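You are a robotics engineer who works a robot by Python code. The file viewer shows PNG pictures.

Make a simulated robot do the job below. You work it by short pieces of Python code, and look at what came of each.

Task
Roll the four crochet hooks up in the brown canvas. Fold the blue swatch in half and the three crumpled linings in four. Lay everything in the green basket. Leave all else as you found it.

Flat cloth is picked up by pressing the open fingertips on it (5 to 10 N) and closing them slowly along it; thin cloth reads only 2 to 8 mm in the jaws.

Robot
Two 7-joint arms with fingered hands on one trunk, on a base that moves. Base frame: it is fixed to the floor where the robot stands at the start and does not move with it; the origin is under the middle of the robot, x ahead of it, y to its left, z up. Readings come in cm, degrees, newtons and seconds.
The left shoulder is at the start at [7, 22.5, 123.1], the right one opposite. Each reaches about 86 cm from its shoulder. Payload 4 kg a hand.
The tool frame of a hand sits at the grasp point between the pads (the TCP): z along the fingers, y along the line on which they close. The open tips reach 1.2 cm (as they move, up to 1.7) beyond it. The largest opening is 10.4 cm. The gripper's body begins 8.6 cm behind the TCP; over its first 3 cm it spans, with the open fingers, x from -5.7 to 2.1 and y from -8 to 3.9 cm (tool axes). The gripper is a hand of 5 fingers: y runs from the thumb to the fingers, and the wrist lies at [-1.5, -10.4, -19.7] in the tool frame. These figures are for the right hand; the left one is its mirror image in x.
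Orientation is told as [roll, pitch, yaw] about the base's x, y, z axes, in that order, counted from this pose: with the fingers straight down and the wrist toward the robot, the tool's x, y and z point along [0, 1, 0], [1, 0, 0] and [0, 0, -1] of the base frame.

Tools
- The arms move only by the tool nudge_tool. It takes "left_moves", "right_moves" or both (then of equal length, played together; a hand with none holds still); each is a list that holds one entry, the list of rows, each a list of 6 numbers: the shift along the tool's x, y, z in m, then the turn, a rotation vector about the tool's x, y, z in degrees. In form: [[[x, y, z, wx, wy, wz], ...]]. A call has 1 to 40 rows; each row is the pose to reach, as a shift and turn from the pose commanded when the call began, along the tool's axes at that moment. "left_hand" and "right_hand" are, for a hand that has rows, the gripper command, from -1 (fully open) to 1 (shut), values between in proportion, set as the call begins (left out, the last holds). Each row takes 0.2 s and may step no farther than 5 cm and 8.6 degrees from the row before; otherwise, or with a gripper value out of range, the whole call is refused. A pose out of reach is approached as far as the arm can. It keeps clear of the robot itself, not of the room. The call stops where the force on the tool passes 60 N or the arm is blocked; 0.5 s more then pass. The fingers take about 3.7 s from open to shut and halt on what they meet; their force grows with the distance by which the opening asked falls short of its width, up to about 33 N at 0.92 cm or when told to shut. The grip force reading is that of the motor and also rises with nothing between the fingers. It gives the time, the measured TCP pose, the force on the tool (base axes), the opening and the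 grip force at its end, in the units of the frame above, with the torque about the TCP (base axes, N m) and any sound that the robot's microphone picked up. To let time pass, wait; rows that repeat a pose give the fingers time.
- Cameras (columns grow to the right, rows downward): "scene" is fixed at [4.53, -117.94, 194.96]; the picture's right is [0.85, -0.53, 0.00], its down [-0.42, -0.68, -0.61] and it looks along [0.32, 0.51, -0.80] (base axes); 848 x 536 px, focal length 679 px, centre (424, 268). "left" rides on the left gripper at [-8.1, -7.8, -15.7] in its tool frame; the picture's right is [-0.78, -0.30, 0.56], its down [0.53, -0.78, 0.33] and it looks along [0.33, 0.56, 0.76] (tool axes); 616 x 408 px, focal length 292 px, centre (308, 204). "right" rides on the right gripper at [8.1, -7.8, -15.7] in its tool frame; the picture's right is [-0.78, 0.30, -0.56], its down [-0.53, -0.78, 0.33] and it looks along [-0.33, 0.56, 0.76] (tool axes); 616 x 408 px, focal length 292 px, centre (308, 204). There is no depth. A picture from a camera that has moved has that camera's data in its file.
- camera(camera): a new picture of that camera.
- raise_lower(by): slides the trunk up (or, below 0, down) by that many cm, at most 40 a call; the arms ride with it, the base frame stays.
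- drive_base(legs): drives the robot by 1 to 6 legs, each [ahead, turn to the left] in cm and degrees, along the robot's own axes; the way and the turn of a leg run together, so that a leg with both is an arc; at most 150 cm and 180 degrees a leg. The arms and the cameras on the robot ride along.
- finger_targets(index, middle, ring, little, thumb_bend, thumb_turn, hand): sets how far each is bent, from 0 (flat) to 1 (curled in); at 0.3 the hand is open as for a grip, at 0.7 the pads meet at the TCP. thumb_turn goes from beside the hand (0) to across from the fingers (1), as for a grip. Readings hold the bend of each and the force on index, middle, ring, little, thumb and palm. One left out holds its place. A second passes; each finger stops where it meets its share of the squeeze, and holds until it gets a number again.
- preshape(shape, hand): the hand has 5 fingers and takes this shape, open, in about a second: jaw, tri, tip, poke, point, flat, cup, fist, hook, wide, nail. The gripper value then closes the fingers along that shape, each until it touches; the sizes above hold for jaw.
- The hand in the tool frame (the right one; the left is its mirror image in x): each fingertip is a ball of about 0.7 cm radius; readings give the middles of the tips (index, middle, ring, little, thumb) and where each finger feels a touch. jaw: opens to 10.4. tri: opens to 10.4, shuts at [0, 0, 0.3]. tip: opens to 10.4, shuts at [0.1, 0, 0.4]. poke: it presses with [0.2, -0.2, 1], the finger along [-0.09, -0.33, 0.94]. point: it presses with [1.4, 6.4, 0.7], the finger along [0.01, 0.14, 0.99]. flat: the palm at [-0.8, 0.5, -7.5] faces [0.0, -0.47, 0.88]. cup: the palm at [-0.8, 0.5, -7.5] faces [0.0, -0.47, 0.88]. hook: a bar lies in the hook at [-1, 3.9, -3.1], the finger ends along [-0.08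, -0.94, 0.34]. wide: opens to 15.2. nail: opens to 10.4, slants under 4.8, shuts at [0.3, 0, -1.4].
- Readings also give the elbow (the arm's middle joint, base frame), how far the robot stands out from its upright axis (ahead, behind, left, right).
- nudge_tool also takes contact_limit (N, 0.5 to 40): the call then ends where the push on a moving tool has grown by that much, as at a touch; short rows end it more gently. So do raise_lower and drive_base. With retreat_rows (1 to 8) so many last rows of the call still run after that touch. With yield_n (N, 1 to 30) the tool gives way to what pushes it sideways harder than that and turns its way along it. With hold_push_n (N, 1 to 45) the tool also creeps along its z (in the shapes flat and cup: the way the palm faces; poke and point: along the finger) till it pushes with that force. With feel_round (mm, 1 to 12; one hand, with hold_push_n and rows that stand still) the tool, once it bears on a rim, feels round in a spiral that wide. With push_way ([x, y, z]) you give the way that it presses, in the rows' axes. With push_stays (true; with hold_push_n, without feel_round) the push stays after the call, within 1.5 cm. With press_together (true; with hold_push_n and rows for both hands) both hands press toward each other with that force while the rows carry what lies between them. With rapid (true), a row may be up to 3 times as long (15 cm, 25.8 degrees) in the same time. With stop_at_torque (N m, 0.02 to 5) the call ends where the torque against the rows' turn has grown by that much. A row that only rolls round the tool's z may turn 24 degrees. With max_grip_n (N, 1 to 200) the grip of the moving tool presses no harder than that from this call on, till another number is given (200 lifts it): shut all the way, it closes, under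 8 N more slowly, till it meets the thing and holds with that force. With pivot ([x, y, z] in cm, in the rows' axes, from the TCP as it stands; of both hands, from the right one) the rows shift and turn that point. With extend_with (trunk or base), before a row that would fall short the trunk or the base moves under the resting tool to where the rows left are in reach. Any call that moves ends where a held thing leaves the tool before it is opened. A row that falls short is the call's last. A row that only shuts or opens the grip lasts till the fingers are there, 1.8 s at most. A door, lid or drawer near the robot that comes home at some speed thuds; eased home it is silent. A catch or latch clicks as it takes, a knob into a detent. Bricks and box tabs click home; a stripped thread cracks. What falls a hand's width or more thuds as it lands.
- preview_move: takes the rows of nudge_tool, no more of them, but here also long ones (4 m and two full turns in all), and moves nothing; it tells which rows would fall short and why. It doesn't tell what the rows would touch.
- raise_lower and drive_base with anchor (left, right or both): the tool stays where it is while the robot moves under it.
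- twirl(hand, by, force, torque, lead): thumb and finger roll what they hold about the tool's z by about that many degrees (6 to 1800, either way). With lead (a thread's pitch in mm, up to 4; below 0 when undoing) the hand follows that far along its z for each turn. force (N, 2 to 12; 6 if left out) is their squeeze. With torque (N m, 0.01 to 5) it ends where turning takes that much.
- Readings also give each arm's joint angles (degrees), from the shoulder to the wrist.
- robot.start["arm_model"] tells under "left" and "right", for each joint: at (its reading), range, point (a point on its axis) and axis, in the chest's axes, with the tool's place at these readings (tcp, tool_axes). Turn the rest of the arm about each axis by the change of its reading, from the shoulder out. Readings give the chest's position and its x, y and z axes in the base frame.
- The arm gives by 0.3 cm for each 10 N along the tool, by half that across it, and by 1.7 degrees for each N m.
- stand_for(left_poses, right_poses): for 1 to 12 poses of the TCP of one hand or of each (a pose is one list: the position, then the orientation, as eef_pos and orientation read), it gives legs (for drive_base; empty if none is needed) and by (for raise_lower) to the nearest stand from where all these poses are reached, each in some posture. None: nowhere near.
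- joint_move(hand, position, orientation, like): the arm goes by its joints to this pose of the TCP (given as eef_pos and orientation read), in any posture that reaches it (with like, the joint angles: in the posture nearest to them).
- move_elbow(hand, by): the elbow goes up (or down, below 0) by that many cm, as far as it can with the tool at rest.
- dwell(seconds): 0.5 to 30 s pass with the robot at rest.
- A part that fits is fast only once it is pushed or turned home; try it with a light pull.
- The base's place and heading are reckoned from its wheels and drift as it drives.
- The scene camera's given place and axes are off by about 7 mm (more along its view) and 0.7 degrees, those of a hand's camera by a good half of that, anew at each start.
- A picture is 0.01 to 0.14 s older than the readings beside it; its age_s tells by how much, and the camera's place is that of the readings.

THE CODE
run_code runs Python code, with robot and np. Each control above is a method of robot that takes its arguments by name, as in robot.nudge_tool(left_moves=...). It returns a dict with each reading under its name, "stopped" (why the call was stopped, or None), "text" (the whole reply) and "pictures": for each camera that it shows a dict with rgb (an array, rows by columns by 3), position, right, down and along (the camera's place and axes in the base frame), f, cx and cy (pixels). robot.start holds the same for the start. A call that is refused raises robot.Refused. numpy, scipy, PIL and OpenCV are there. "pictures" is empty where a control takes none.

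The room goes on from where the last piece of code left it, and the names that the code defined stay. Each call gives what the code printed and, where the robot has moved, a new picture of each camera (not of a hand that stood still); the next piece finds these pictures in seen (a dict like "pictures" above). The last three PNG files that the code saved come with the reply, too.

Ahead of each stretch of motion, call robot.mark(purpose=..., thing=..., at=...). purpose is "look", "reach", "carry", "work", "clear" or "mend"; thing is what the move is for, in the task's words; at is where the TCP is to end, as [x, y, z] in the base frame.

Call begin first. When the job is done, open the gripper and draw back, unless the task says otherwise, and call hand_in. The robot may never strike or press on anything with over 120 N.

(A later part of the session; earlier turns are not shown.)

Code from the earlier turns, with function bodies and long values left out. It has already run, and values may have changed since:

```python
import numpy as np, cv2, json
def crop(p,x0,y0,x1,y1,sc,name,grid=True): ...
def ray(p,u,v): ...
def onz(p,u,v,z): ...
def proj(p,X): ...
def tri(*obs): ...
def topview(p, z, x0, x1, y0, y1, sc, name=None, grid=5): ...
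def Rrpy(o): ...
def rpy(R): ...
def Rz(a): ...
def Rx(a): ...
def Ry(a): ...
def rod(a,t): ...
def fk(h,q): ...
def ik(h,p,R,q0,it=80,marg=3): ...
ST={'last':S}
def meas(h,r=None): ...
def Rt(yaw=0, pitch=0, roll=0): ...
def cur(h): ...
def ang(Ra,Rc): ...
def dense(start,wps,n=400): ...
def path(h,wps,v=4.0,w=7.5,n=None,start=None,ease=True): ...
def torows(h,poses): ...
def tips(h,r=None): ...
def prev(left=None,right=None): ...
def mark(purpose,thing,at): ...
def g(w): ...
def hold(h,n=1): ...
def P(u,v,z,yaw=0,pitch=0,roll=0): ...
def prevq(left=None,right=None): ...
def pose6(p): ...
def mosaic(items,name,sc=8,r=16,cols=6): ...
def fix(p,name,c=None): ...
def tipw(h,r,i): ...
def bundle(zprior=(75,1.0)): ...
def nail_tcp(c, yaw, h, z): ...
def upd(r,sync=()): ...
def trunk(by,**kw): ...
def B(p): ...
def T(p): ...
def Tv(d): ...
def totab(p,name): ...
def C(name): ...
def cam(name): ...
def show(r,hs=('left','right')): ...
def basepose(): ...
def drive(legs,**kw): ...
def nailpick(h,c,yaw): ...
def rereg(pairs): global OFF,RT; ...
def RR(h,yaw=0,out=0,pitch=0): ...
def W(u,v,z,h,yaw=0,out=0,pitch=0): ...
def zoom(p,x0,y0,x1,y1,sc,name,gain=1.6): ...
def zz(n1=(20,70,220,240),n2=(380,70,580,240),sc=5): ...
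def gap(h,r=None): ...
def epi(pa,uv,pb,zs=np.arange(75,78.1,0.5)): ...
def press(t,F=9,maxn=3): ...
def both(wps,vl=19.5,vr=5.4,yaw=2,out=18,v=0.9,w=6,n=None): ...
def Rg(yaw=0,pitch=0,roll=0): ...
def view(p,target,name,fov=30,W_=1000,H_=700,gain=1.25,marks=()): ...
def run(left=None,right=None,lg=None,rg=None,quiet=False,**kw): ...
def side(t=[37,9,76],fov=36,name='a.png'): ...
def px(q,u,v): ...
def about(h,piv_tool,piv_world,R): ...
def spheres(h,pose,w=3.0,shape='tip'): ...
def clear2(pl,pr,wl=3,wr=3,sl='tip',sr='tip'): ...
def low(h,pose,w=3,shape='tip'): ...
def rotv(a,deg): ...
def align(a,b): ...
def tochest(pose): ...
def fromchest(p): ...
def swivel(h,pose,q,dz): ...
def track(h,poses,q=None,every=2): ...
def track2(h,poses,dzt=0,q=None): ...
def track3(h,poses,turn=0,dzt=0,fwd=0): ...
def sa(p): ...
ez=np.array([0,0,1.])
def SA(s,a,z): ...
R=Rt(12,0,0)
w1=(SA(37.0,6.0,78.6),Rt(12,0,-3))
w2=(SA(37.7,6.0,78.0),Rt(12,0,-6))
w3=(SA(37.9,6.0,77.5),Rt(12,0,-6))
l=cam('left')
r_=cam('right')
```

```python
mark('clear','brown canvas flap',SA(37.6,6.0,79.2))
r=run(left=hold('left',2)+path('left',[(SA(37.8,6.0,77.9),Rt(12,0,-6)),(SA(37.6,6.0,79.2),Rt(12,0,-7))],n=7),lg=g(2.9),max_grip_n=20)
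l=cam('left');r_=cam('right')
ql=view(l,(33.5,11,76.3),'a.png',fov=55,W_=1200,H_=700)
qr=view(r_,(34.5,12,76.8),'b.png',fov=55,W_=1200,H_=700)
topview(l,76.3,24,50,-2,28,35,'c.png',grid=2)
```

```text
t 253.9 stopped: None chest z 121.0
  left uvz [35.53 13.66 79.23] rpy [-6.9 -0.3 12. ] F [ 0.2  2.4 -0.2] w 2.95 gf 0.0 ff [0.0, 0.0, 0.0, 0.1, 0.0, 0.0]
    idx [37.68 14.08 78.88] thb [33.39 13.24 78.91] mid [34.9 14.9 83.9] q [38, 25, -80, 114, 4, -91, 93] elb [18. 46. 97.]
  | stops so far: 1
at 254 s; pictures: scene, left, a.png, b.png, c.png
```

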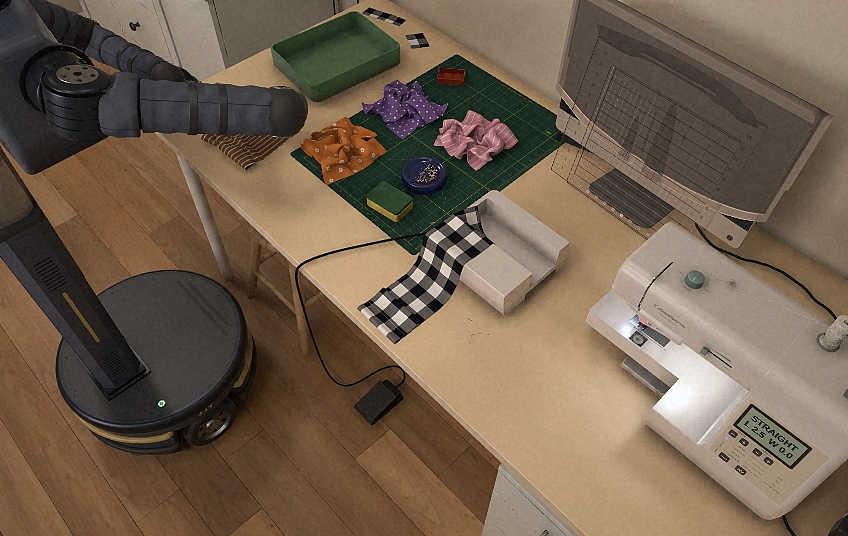

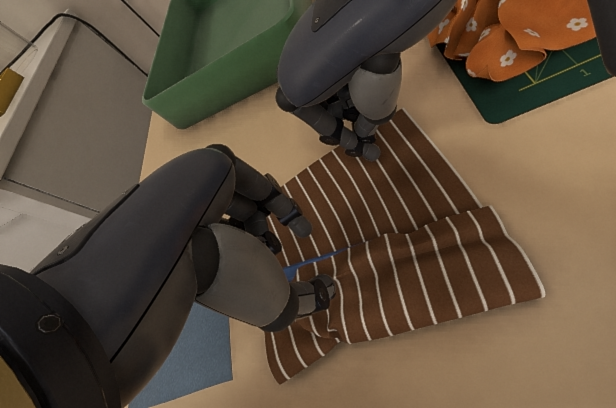

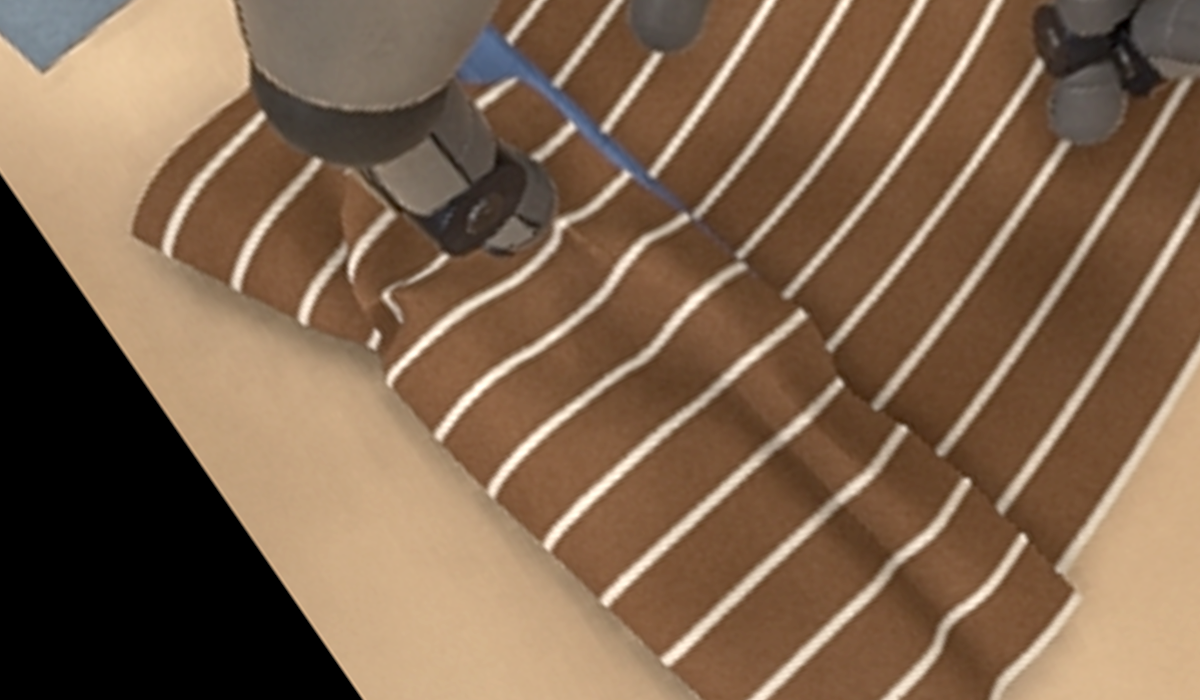

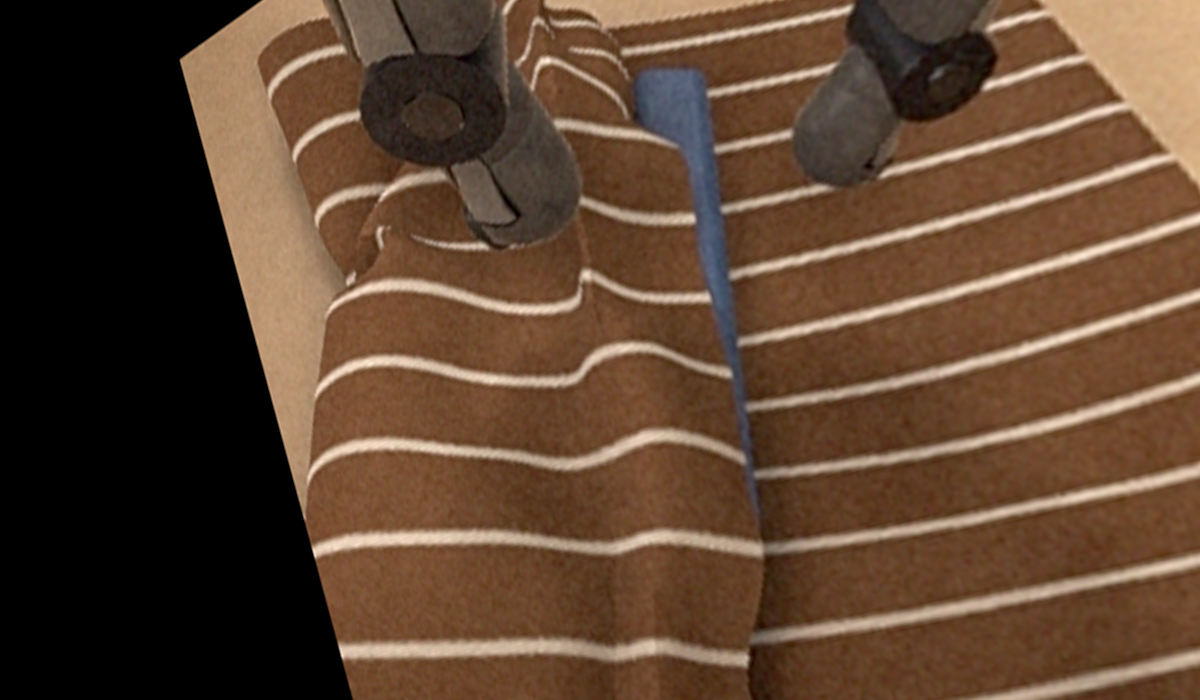

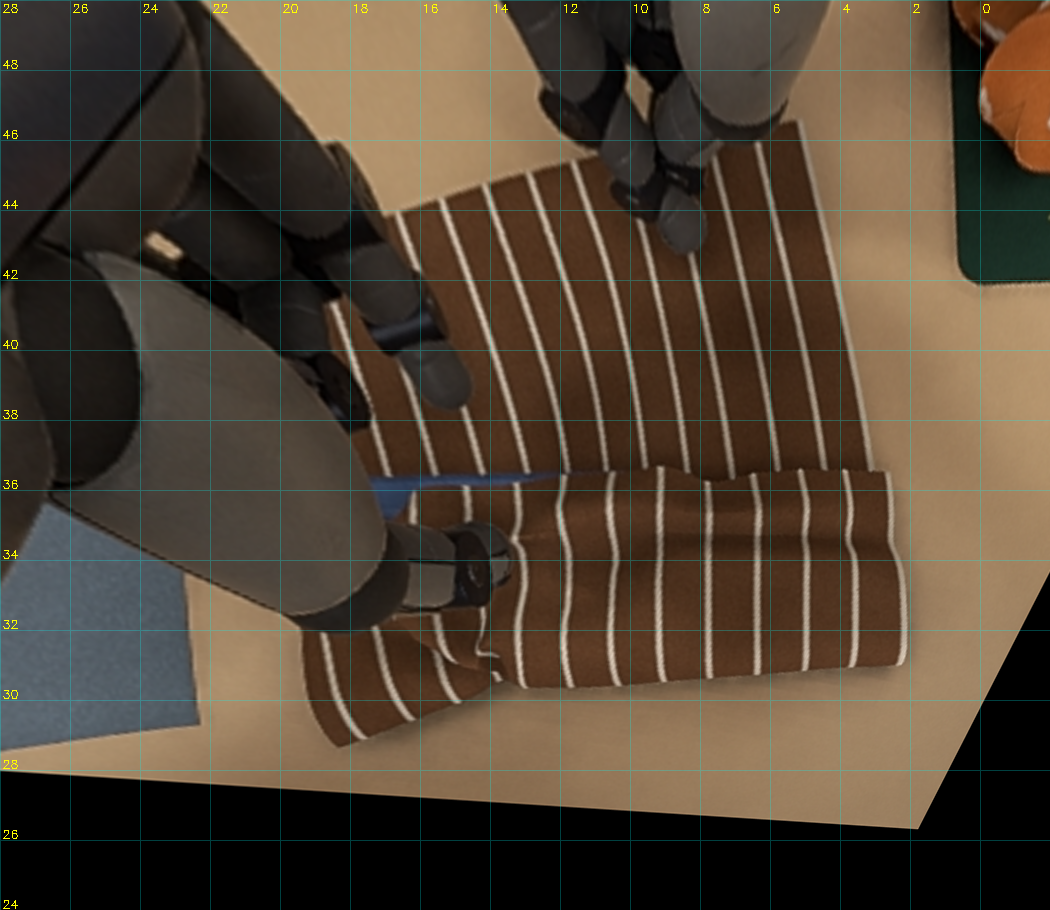

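```python
show(ST['last'],('right',))
R=Rt(10,1,-5);idx=np.array([-0.2,4.45,0.38])
w=[about('left',idx,(38.0,15.2,79.0),R),about('left',idx,(37.7,15.3,77.2),R),about('left',idx,(37.5,15.3,76.1),R),about('left',idx,(34.9,14.8,76.1),R)]
print([clear2(x,cur('right'),7.5,0) for x in w])
mark('work','crochet hooks in the brown canvas',w[-1][0])
r=run(left=path('left',w[:1],n=7),lg=g(7.5),max_grip_n=20,quiet=True)
r=run(left=path('left',w[1:],v=0.55))
l=cam('left');r_=cam('right')
qr=view(r_,(34.5,12,76.8),'b.png',fov=55,W_=1200,H_=700)
topview(l,76.3,24,50,-2,28,35,'c.png',grid=2)
```

```text
t 253.9 stopped: None chest z 121.0
  right uvz [44.27  9.3  76.15] rpy [-0.  -8.2 72.2] F [ 0.1 -0.4 -0.1] w 0.0 gf 2.8 ff [0.1, 0.0, 0.0, 0.0, 0.1, 0.0]
    idx [43.5   8.33 76.24] thb [45.02  9.47 76.3 ] mid [44.7  8.1 82. ] q [74, 30, -116, 85, 102, -12, -30] elb [ 29. -26. 112.]
  | stops so far: 1
[(3.4, [27.0, 6.0, 97.0]), (2.8, [26.0, 6.0, 95.0]), (2.5, [26.0, 6.0, 94.0]), (4.5, [24.0, 6.0, 94.0])]
t 258.9 stopped: None chest z 120.93
  left uvz [30.52 14.17 76.49] rpy [-4.9  0.8 10.3] F [2.6 1.6 0.7] w 7.59 gf 0.1 ff [0.2, 0.0, 0.0, 0.0, 0.0, 0.1]
    idx [34.96 14.93 76.05] thb [26.01 13.38 76.18] mid [30.  15.4 81.2] q [34, 26, -84, 117, 0, -92, 95] elb [16. 46. 96.]
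  | stops so far: 1
at 259 s; pictures: scene, left, b.png, c.png
```

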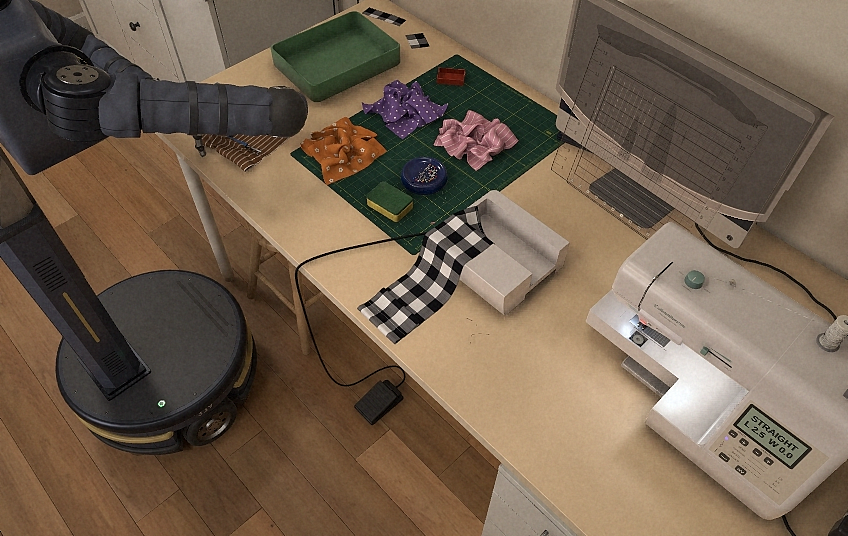

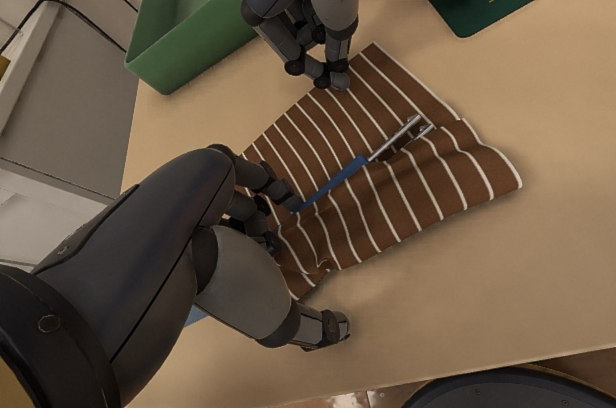

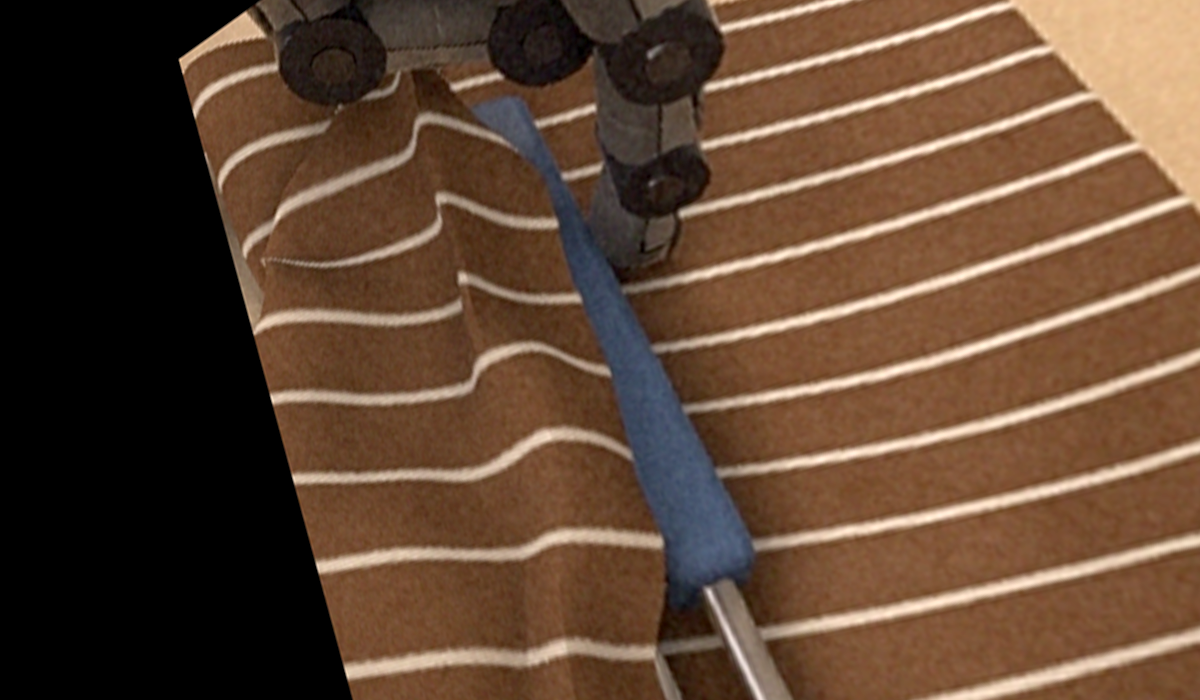

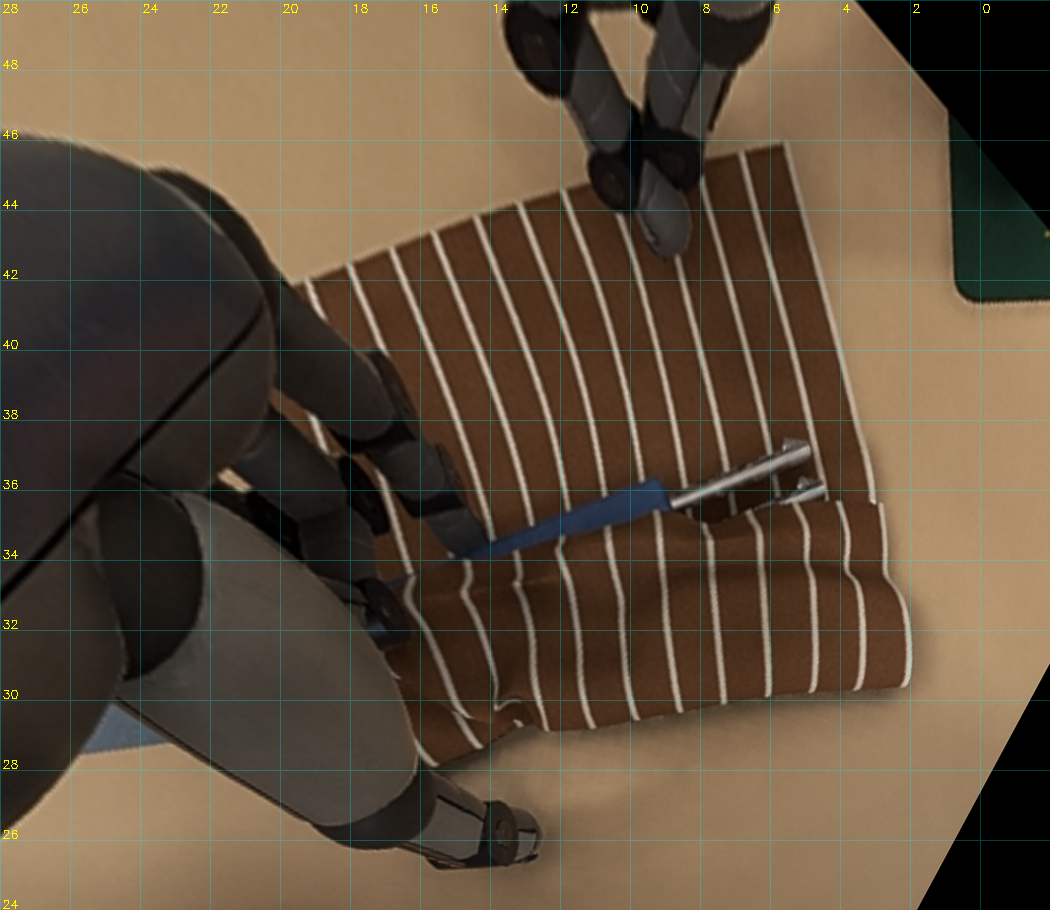

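```python
topview(l,75.2,24,50,-2,28,35,'a.png',grid=2)
topview(r_,75.2,24,50,-2,28,35,'b.png',grid=2)
show(ST['last'])
print(robot.start['arm_model']['right'].keys() if isinstance(robot.start['arm_model']['right'],dict) else type(robot.start['arm_model']['right']))
am=robot.start['arm_model']['right']
print(am)
```

```text
t 258.9 stopped: None chest z 120.93
  left uvz [30.52 14.17 76.49] rpy [-4.9  0.8 10.3] F [2.6 1.6 0.7] w 7.59 gf 0.1 ff [0.2, 0.0, 0.0, 0.0, 0.0, 0.1]
    idx [34.96 14.93 76.05] thb [26.01 13.38 76.18] mid [30.  15.4 81.2] q [34, 26, -84, 117, 0, -92, 95] elb [16. 46. 96.]
  right uvz [44.27  9.31 76.15] rpy [-0.  -8.2 72.2] F [ 0.3 -0.5 -0.1] w 0.0 gf 12.8 ff [0.0, 0.0, 0.1, 0.1, 0.1, 0.0]
    idx [43.58  8.79 76.25] thb [44.92  9.31 76.07] mid [44.8  8.2 81.9] q [74, 30, -116, 86, 102, -12, -30] elb [ 29. -26. 112.]
  | stops so far: 1
dict_keys(['at', 'range', 'point', 'axis', 'slides', 'tcp', 'tool_axes'])
{'at': [21.31, 124.74, -93.59, 111.39, 54.36, 23.15, 35.8], 'range': [[-66.0, 170.0], [-23.0, 147.0], [-147.0, 147.0], [2.0, 144.0], [-164.0, 164.0], [-115.0, 115.0], [-172.0, 172.0]], 'point': [[6.99, -15.47, 0.01], [6.99, -22.47, 0.01], [4.93, -30.61, 5.27], [0.63, -50.73, 15.96], [3.38, -54.95, 7.19], [9.68, -59.8, -12.33], [12.99, -59.8, -16.73]], 'axis': [[0.0, -1.0, 0.0002], [-0.9316, -0.0001, -0.3636], [-0.2072, -0.8217, 0.531], [0.9485, -0.0356, 0.3149], [0.2988, -0.23, -0.9262], [0.467, -0.8112, 0.3521], [0.602, -0.0001, -0.7985]], 'slides': [False, False, False, False, False, False, False], 'tcp': [20.13, -58.3, -32.06], 'tool_axes': [[0.0001, 1.0, 0.0], [1.0, -0.0001, 0.0002], [0.0002, 0.0, -1.0]]}
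at 259 s; pictures: a.png, b.png
```

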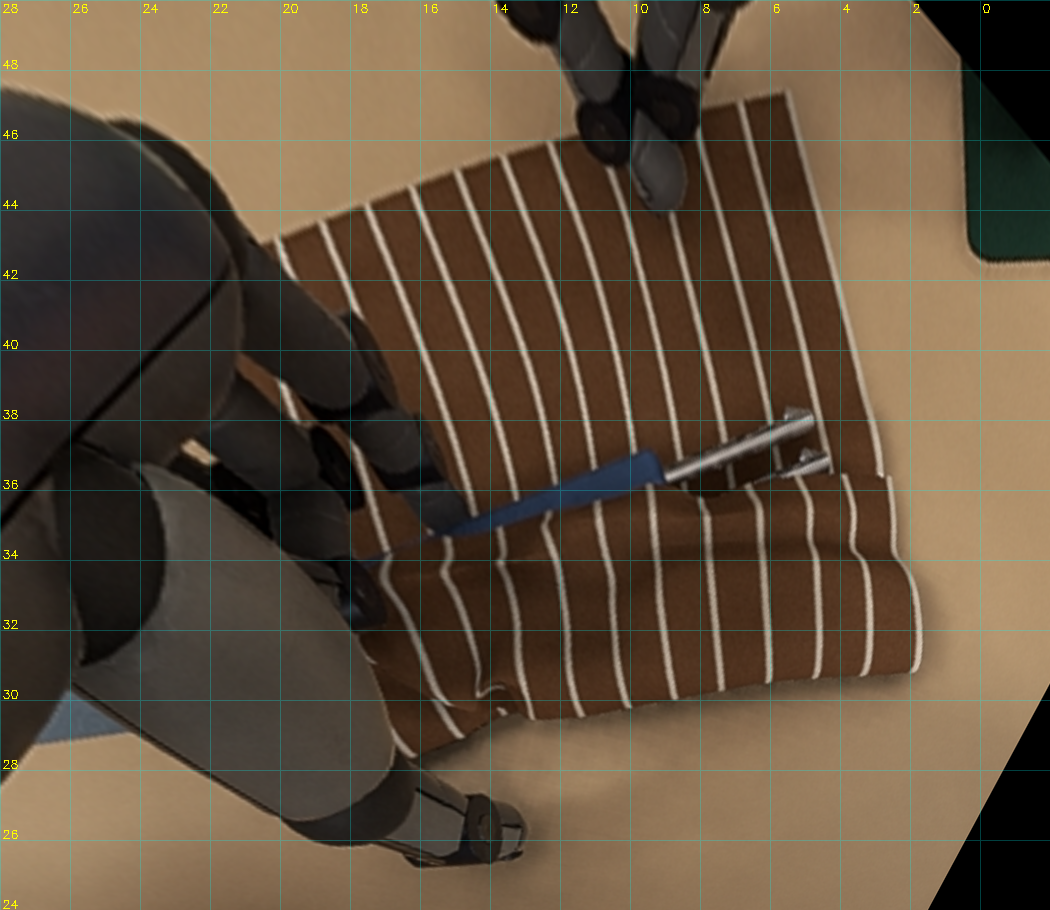

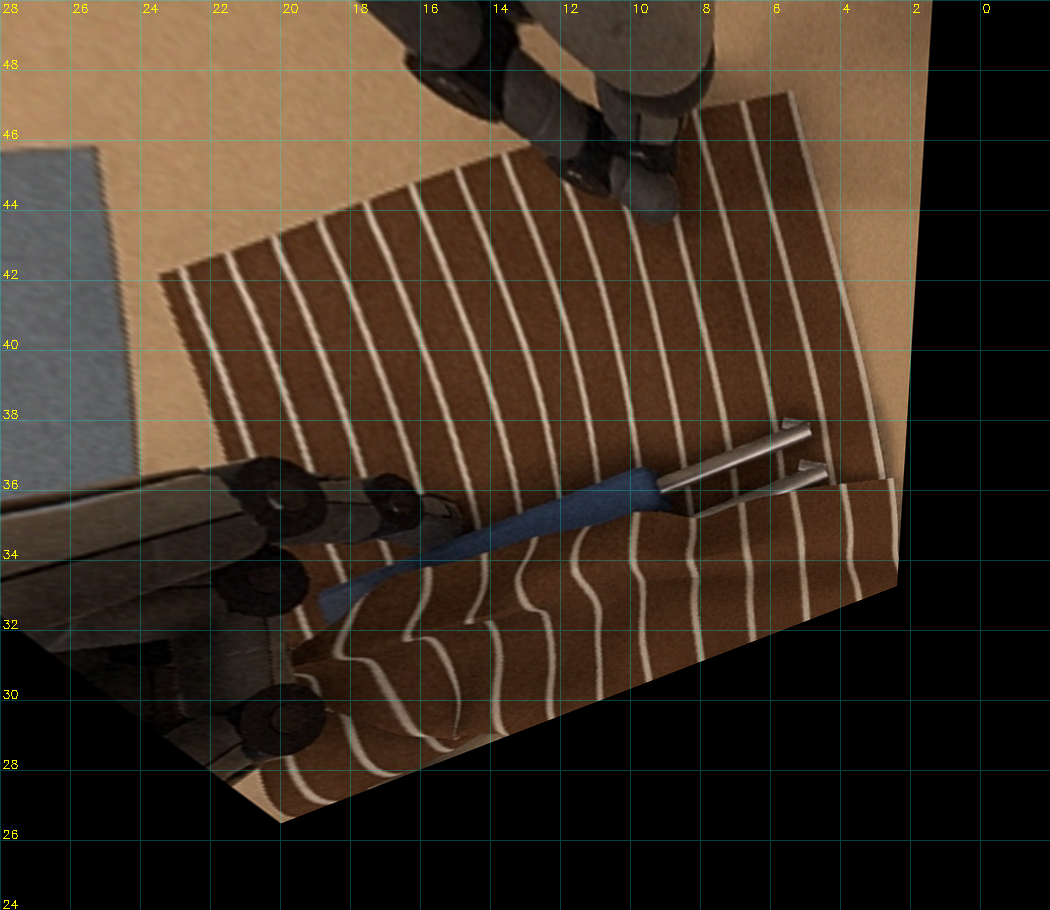

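```python
YW=16.5
e2=Rz(YW)@np.array([1.,0,0]);a2=Rz(YW)@np.array([0,1.,0])
def sa2(p): return np.array([p@e2,p@a2,p[2]]).round(2)
def W2(s,a,z,h,yaw=0,out=18,pitch=0): return (e2*s+a2*a+ez*z,Rz(YW)@RR(h,yaw,out,pitch))
for p in [(47.4,5.4),(46.85,8.1),(45.6,13.6),(44.3,17.6),(43.3,20.2),(42.15,23.45),(34.9,12.5),(36.2,9.3),(37.3,5),(29.4,12),(30.8,2),(28.3,16.3)]: print(p,sa2(np.r_[p,75.2]))
ac=1.2
def pair(s,z,pitch,half=6.6,out=18,yaw=1): return W2(s,ac+half,z,'left',yaw,out,pitch),W2(s,ac-half,z,'right',yaw,out,pitch)
pl,pr=pair(45.0,76.25,2)
print(pl[0],pr[0],clear2(pl,pr,2.8,2.8),low('left',pl),low('right',pr))
L0,R0_=cur('left'),cur('right')
up=lambda p,dz,d=np.zeros(3):(p[0]+ez*dz+d,p[1])
wl=[up(L0,1.5,e2*0.35),up(L0,4.5,e2*0.8+a2*0.5),up(pl,4.0,-e2*3),up(pl,1.2)]
wr=[up(R0_,2.0),up(pr,3.5),up(pr,1.2)]
pL=path('left',wl,n=18);pR=path('right',wr,n=18)
print([clear2(a,b,5,2.8)[0] for a,b in zip(pL,pR)])
ql_=track('left',pL,every=4);qr_=track('right',pR,every=3)
fold=[(45.0,76.3,2),(44.3,78.5,5),(41.5,81.2,10),(37.5,82,15),(33.5,80.5,20),(31.2,78,25)]
fl=path('left',[pair(*f)[0] for f in fold],n=14,start=pl);fr=path('right',[pair(*f)[1] for f in fold],n=14,start=pr)
print([clear2(a,b,0,0)[0] for a,b in zip(fl,fr)])
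track('left',fl,q=ql_,every=4);track('right',fr,q=qr_,every=4)
```

```text
(47.4, 5.4) [46.98 -8.28 75.2 ]
(46.85, 8.1) [47.22 -5.54 75.2 ]
(45.6, 13.6) [47.58  0.09 75.2 ]
(44.3, 17.6) [47.47  4.29 75.2 ]
(43.3, 20.2) [47.25  7.07 75.2 ]
(42.15, 23.45) [47.07 10.51 75.2 ]
(34.9, 12.5) [37.01  2.07 75.2 ]
(36.2, 9.3) [37.35 -1.36 75.2 ]
(37.3, 5) [37.18 -5.8  75.2 ]
(29.4, 12) [31.6   3.16 75.2 ]
(30.8, 2) [30.1  -6.83 75.2 ]
(28.3, 16.3) [31.76  7.59 75.2 ]
[40.93156838 20.25948444 76.25      ] [44.68057093  7.60306394 76.25      ] (1.5, [34.0, 15.0, 95.0]) 75.05 75.05
[4.3, 4.0, 3.7, 3.7, 3.7, 3.5, 3.2, 2.8, 2.5, 2.3, 2.2, 2.2, 2.4, 2.2, 1.9, 1.7, 1.6, 1.5]
0 [ 34  26 -84 118   0 -92  94] err 0.0 elb(chest) [ 24.  35. -25.] wr [ 27.   4. -24.]
4 [ 37  27 -81 123   4 -97  92] err 0.0 elb(chest) [ 25.  36. -24.] wr [ 28.   5. -20.]
8 [ 36  34 -77 123   7 -87  95] err 0.0 elb(chest) [ 24.  39. -23.] wr [ 30.   9. -21.]
12 [ 36  39 -72 119  10 -75  96] err 0.0 elb(chest) [ 23.  42. -22.] wr [ 34.  12. -22.]
16 [ 36  38 -72 111  11 -68  95] err 0.0 elb(chest) [ 23.  41. -22.] wr [ 37.  13. -25.]
17 [ 36  38 -72 110  11 -68  95] err 0.0 elb(chest) [ 23.  41. -22.] wr [ 37.  13. -25.]
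0 [  76   30 -117   86  101  -12  -28] err 0.0 elb(chest) [ 35. -37.  -8.] wr [ 48. -16. -26.]
3 [  82   29 -124   91   75   -8   11] err 0.0 elb(chest) [ 36. -37.  -5.] wr [ 48. -15. -24.]
6 [  72   35 -109   94   57  -20   30] err 0.0 elb(chest) [ 34. -40.  -9.] wr [ 47. -15. -24.]
9 [  66   37 -100   96   48  -28   44] err 0.0 elb(chest) [ 32. -41. -11.] wr [ 46. -15. -23.]
12 [ 62  38 -94  98  42 -36  57] err 0.0 elb(chest) [ 31. -41. -13.] wr [ 45. -15. -23.]
15 [ 59  37 -90 100  37 -43  69] err 0.0 elb(chest) [ 30. -41. -14.] wr [ 44. -14. -23.]
17 [ 57  36 -90  97  35 -41  70] err 0.0 elb(chest) [ 30. -40. -15.] wr [ 44. -14. -25.]
[1.5, 1.5, 1.5, 1.5, 1.5, 1.5, 1.5, 1.5, 1.5, 1.5, 1.5, 1.5, 1.5, 1.5]
0 [ 36  37 -72 109  11 -67  95] err 0.0 elb(chest) [ 23.  41. -22.] wr [ 37.  13. -25.]
4 [ 39  39 -70 117  22 -76  94] err 0.0 elb(chest) [ 24.  42. -21.] wr [ 36.  13. -20.]
8 [ 37  39 -70 124  27 -81  97] err 0.0 elb(chest) [ 24.  42. -21.] wr [ 33.  12. -19.]
12 [ 32  38 -72 123  29 -79  99] err 0.0 elb(chest) [ 22.  42. -23.] wr [ 31.  12. -22.]
13 [ 32  38 -72 122  29 -79  99] err 0.0 elb(chest) [ 22.  41. -23.] wr [ 31.  12. -22.]
0 [ 56  36 -91  95  36 -40  69] err 0.0 elb(chest) [ 30. -40. -16.] wr [ 44. -14. -25.]
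4 [ 62  39 -91 104  47 -49  68] err 0.0 elb(chest) [ 31. -42. -13.] wr [ 44. -14. -20.]
8 [ 63  43 -92 112  52 -55  69] err 0.0 elb(chest) [ 30. -44. -12.] wr [ 40. -15. -19.]
12 [ 60  44 -95 112  55 -56  69] err 0.0 elb(chest) [ 29. -44. -13.] wr [ 39. -16. -22.]
13 [ 59  43 -95 112  55 -56  69] err 0.0 elb(chest) [ 29. -44. -13.] wr [ 39. -16. -22.]
at 259 s; pictures: none, as the robot has not moved
```

```python
pl,pr=pair(45.05,76.25,2)
wl=[up(L0,1.5,e2*0.35),up(L0,4.5,e2*0.8+a2*0.5),up(pl,4.0,-e2*3),up(pl,1.2)]
wr=[(R0_[0]+ez*2.2,Rt(68,-1,1)),up(pr,3.5),up(pr,1.2)]
pL=path('left',wl,n=16);pR=path('right',wr,n=16)
print([clear2(a,b,5,2.8)[0] for a,b in zip(pL,pR)])
mark('reach','brown canvas far edge',pl[0])
r=run(left=pL[:4],right=pR[:4],rg=g(2.8),max_grip_n=20,quiet=True)
r=run(left=pL[4:],right=pR[4:],lg=g(2.8),rg=g(2.8),max_grip_n=20)
l=cam('left');r_=cam('right')
topview(l,75.2,24,52,-2,28,33,'a.png',grid=2)
topview(r_,75.2,24,52,-2,28,33,'b.png',grid=2)
for h in('left','right'):print(sa2(tips(h)[0]),sa2(tips(h)[4]))
```

```text
[4.2, 3.7, 3.5, 3.6, 3.6, 3.2, 2.6, 2.2, 2.0, 1.9, 2.0, 2.1, 1.9, 1.7, 1.6, 1.5]
t 263.2 stopped: None chest z 120.96
  left uvz [40.99 20.22 77.47] rpy [-17.8   1.5  15.4] F [-0.4  2.2  1.4] w 2.68 gf 0.1 ff [0.0, 0.0, 0.1, 0.0, 0.1, 0.0]
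    idx [43.08 20.7  77.02] thb [39.03 19.62 77.27] mid [40.2 22.3 81.6] q [36, 38, -73, 110, 10, -68, 95] elb [15. 52. 99.]
  right uvz [44.69  7.63 77.5 ] rpy [18.2  2.1 17.6] F [ 0.5 -1.1 -0.1] w 2.84 gf 0.1 ff [0.0, 0.1, 0.0, 0.0, 0.0, 0.1]
    idx [46.77  8.48 77.04] thb [42.53  6.98 77.23] mid [45.3  5.3 81.8] q [60, 36, -96, 97, 35, -39, 74] elb [ 25. -29. 107.]
  | stops so far: 1
[47.18  7.61 77.02] [43.    7.72 77.27]
[47.25 -5.16 77.04] [42.76 -5.39 77.23]
at 263 s; pictures: scene, right, left, a.png, b.png
```

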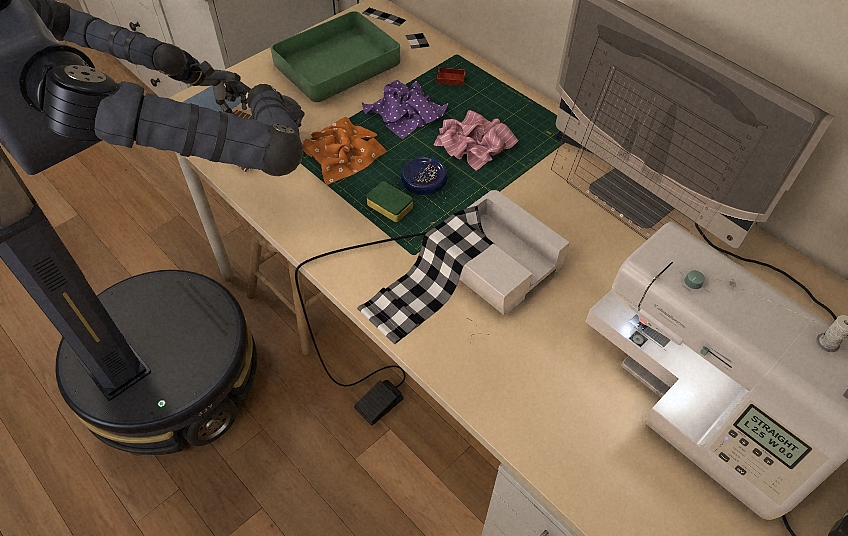

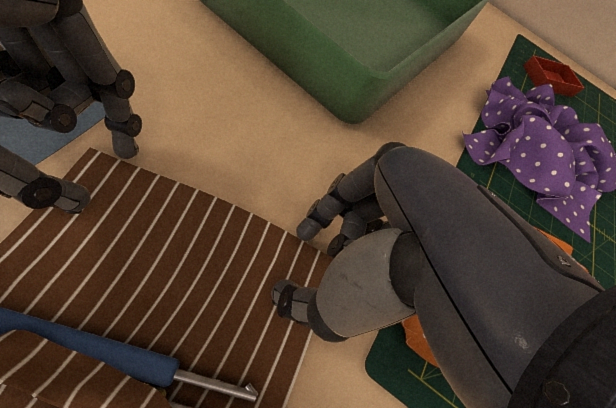

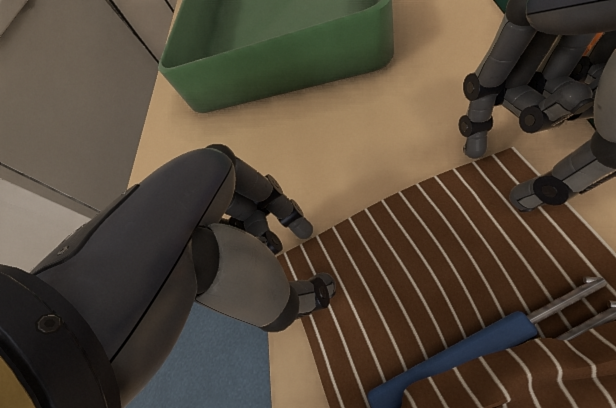

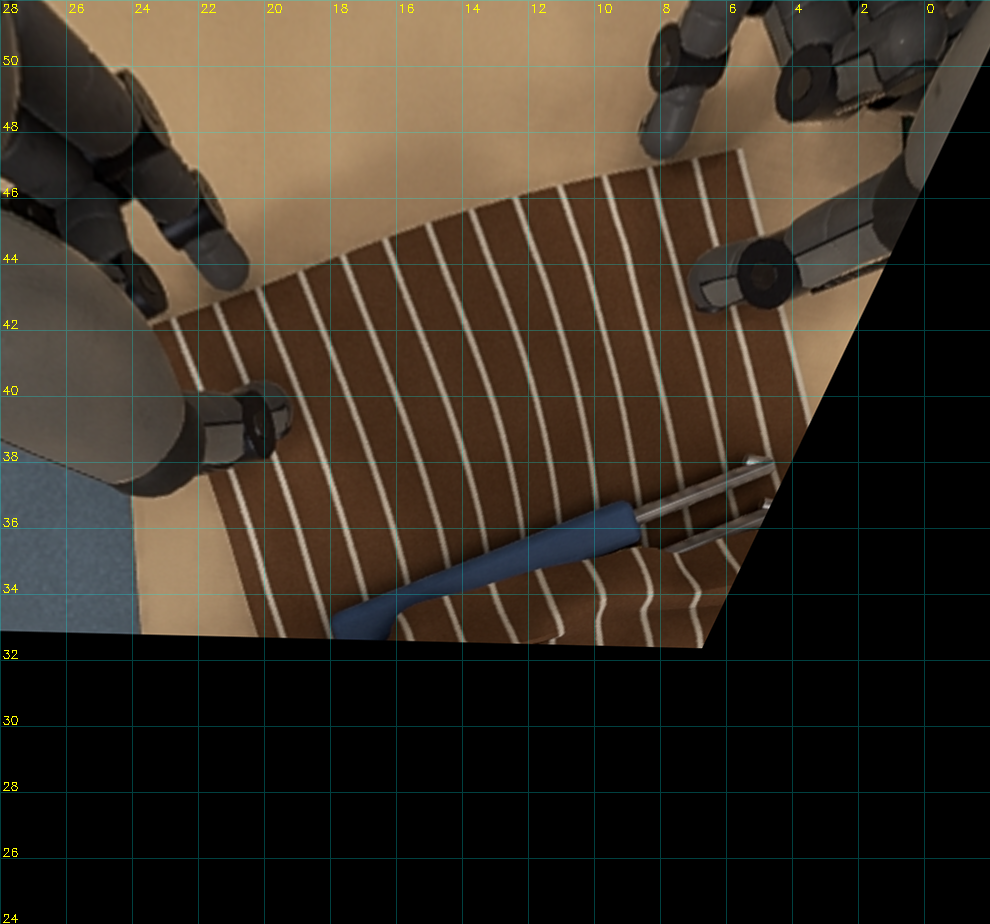

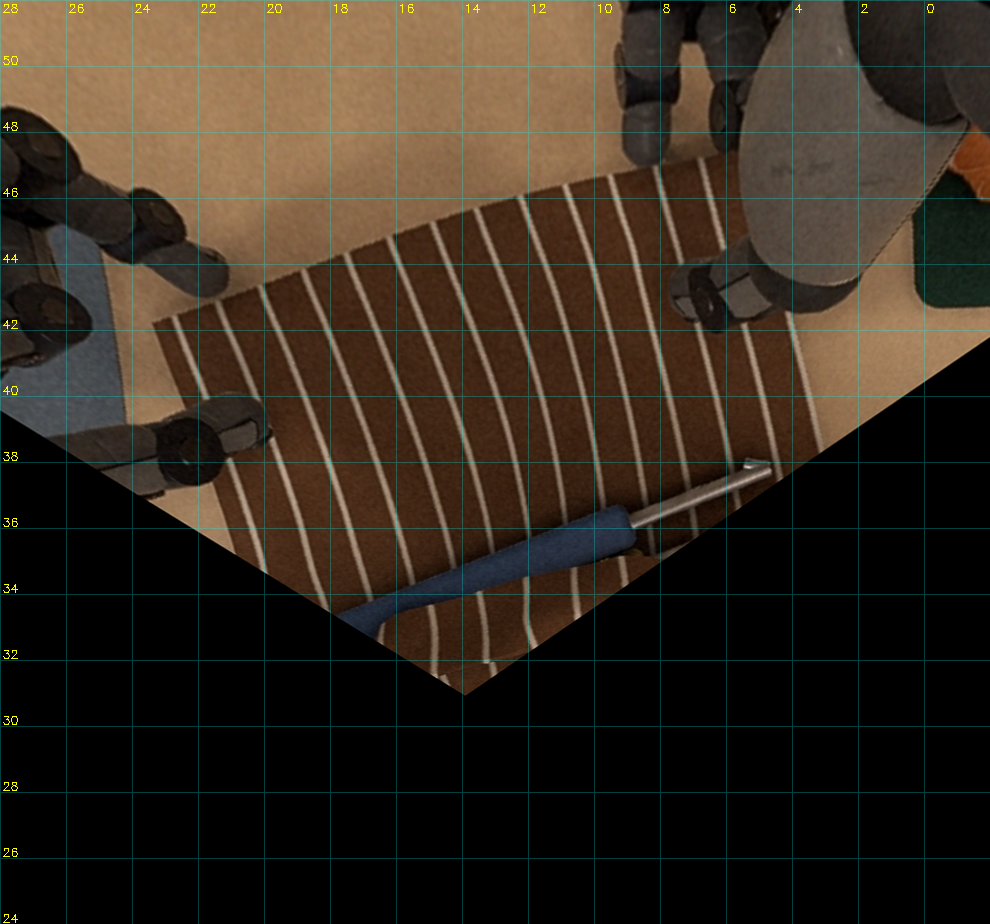

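```python
pl,pr=pair(44.85,76.3,1)
r=run(left=path('left',[pl],n=3),right=path('right',[pr],n=3),quiet=True)
mark('work','brown canvas far edge',pl[0])
r=press({'left':pl,'right':pr},8)
if all(r[h+'_ft_force'][2]>5 for h in('left','right')):
    r=run(left=hold('left',13),right=hold('right',13),lg=1,rg=1,hold_push_n=8,max_grip_n=7.9)
print(gap('left'),gap('right'))
l=cam('left');r_=cam('right')
view(l,pr[0],'a.png',fov=35,W_=900,H_=600);view(r_,pl[0],'b.png',fov=35,W_=900,H_=600)
for h in('left','right'):print(sa2(tips(h)[0]),sa2(tips(h)[4]))
```

```text
t 266.7 stopped: None chest z 120.96
  left uvz [40.8  20.01 76.2 ] rpy [-18.1   0.6  15.5] F [-0.9  2.   6.2] w 3.1 gf 10.6 ff [0.2, 0.0, 0.0, 0.1, 3.5, 0.0]
    idx [42.85 20.5  75.89] thb [38.7  19.37 75.93] mid [39.9 22.1 80.3] q [35, 37, -73, 108, 7, -66, 96] elb [15. 52. 99.]
  right uvz [44.46  7.85 76.16] rpy [18.3  0.6 17.6] F [ 0.5 -1.8  9.9] w 1.85 gf 0.6 ff [0.9, 0.0, 0.1, 0.0, 5.1, 0.0]
    idx [45.65  8.45 75.92] thb [43.07  7.61 75.95] mid [44.8  5.5 80.6] q [58, 35, -95, 95, 31, -37, 75] elb [ 25. -29. 106.]
  | left_touch: [-, -, -, -, [0.45, -2.3, 1.11]] | right_touch: [[-0.49, 1.28, 0.98], -, -, -, [-0.47, -1.56, 1.11]] | stops so far: 1
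t 270.0 stopped: None chest z 120.96
  left uvz [40.76 19.94 76.02] rpy [-18.1   0.6  15.4] F [0.1 2.5 7.7] w 1.39 gf 7.6 ff [0.0, 0.0, 0.0, 0.1, 3.8, 0.1]
    idx [41.6  19.93 75.85] thb [40.11 19.67 75.98] mid [39.9 22.4 81.3] q [34, 37, -73, 108, 7, -66, 96] elb [15. 52. 99.]
  right uvz [44.31  7.83 76.07] rpy [18.3  0.9 17.6] F [-3.3 -3.   8. ] w 1.21 gf 8.0 ff [0.1, 0.1, 0.0, 0.1, 9.3, 0.0]
    idx [44.99  8.28 75.97] thb [43.47  7.62 75.92] mid [45.   5.3 81.5] q [58, 35, -95, 95, 31, -38, 75] elb [ 25. -29. 106.]
  | left_touch: [-, -, -, -, [0.44, -0.81, 0.98]] | right_touch: [-, -, -, -, [-0.5, -0.94, 1.09]] | stops so far: 1
1.52 1.66
[45.55  7.29 75.85] [44.04  7.47 75.98]
[45.49 -4.84 75.97] [43.84 -5.04 75.92]
at 270 s; pictures: scene, right, left, a.png, b.png
```

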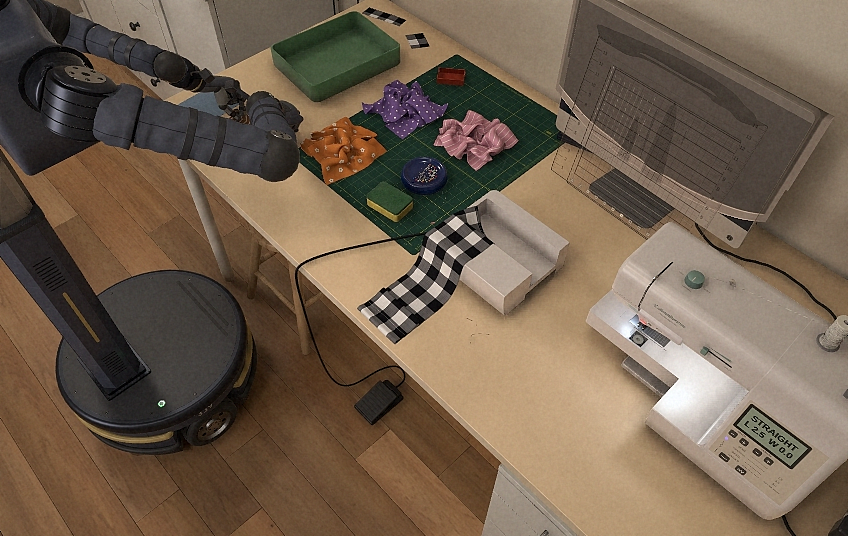

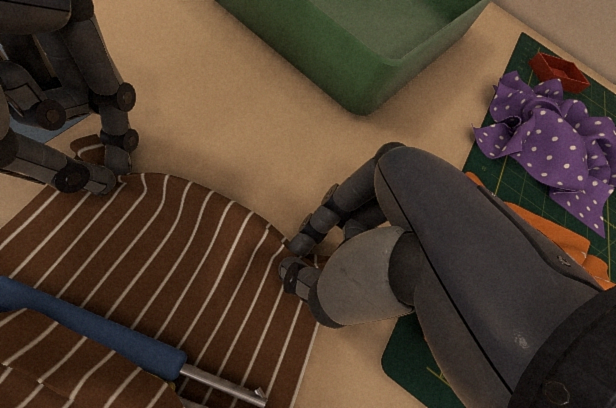

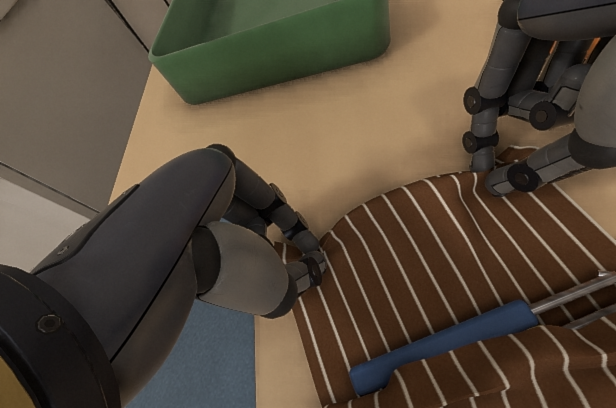

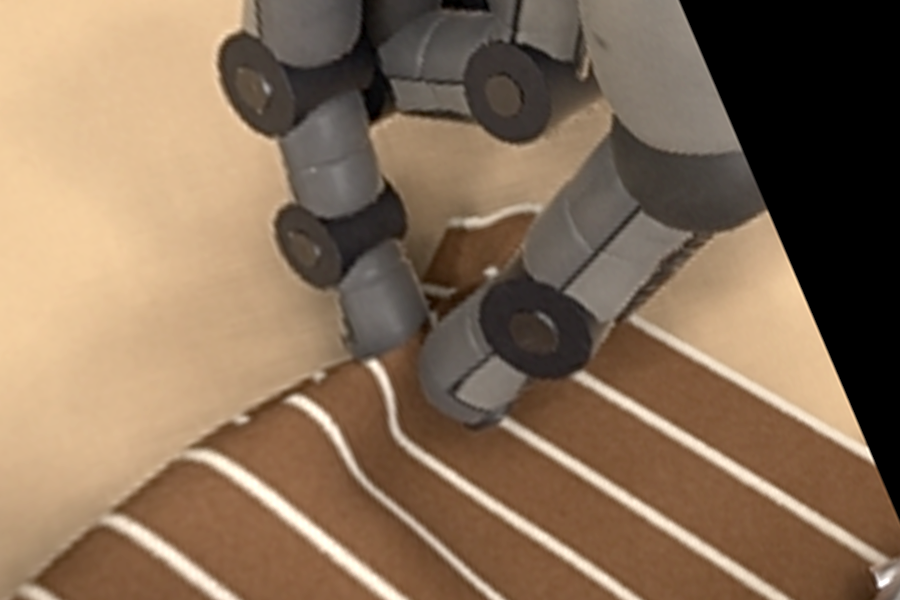

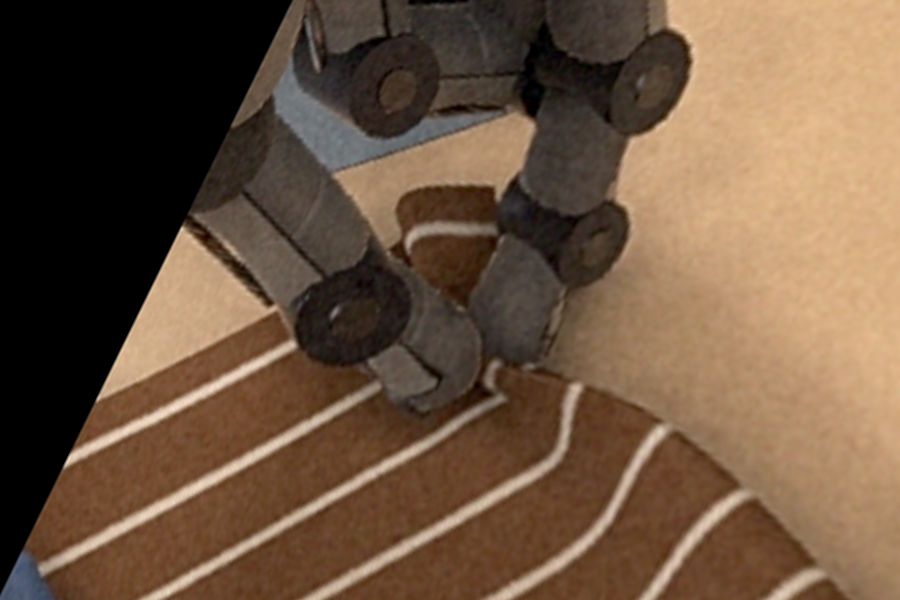

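```python
mark('work','brown canvas tail over the hooks',pair(32,78,20)[0][0])
w=[pair(44.7,76.6,1),pair(44.4,78.0,3),pair(43.6,79.4,6)]
r=run(left=hold('left',2)+path('left',[x[0] for x in w],n=9),right=hold('right',2)+path('right',[x[1] for x in w],n=9),lg=1,rg=1,max_grip_n=12)
print(gap('left'),gap('right'))
l=cam('left');r_=cam('right')
view(l,w[-1][1][0],'a.png',fov=45,W_=900,H_=600);view(r_,w[-1][0][0],'b.png',fov=45,W_=900,H_=600)
for h in('left','right'):print(sa2(tips(h)[0]),sa2(tips(h)[4]))
```

```text
t 272.5 stopped: None chest z 120.96
  left uvz [39.62 19.77 79.21] rpy [-18.1   5.4  15.6] F [0.9 1.3 0.5] w 0.95 gf 5.1 ff [0.0, 0.1, 0.1, 0.0, 0.0, 0.1]
    idx [40.34 19.79 78.97] thb [38.97 19.5  79.23] mid [39.2 22.4 84.4] q [37, 38, -71, 114, 16, -72, 94] elb [ 15.  52. 100.]
  right uvz [43.2   7.26 79.28] rpy [18.   5.8 17.5] F [ 1.5 -0.8 -1.9] w 0.73 gf 4.7 ff [0.1, 0.1, 0.0, 0.0, 0.0, 0.1]
    idx [43.73  7.59 78.99] thb [42.36  7.2  79.24] mid [44.3  4.9 84.5] q [63, 37, -95, 100, 41, -44, 71] elb [ 25. -30. 108.]
  | stops so far: 1
1.43 1.44
[44.3   7.52 78.97] [42.9   7.62 79.23]
[44.09 -5.15 78.99] [42.66 -5.13 79.24]
at 273 s; pictures: scene, right, left, a.png, b.png
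```

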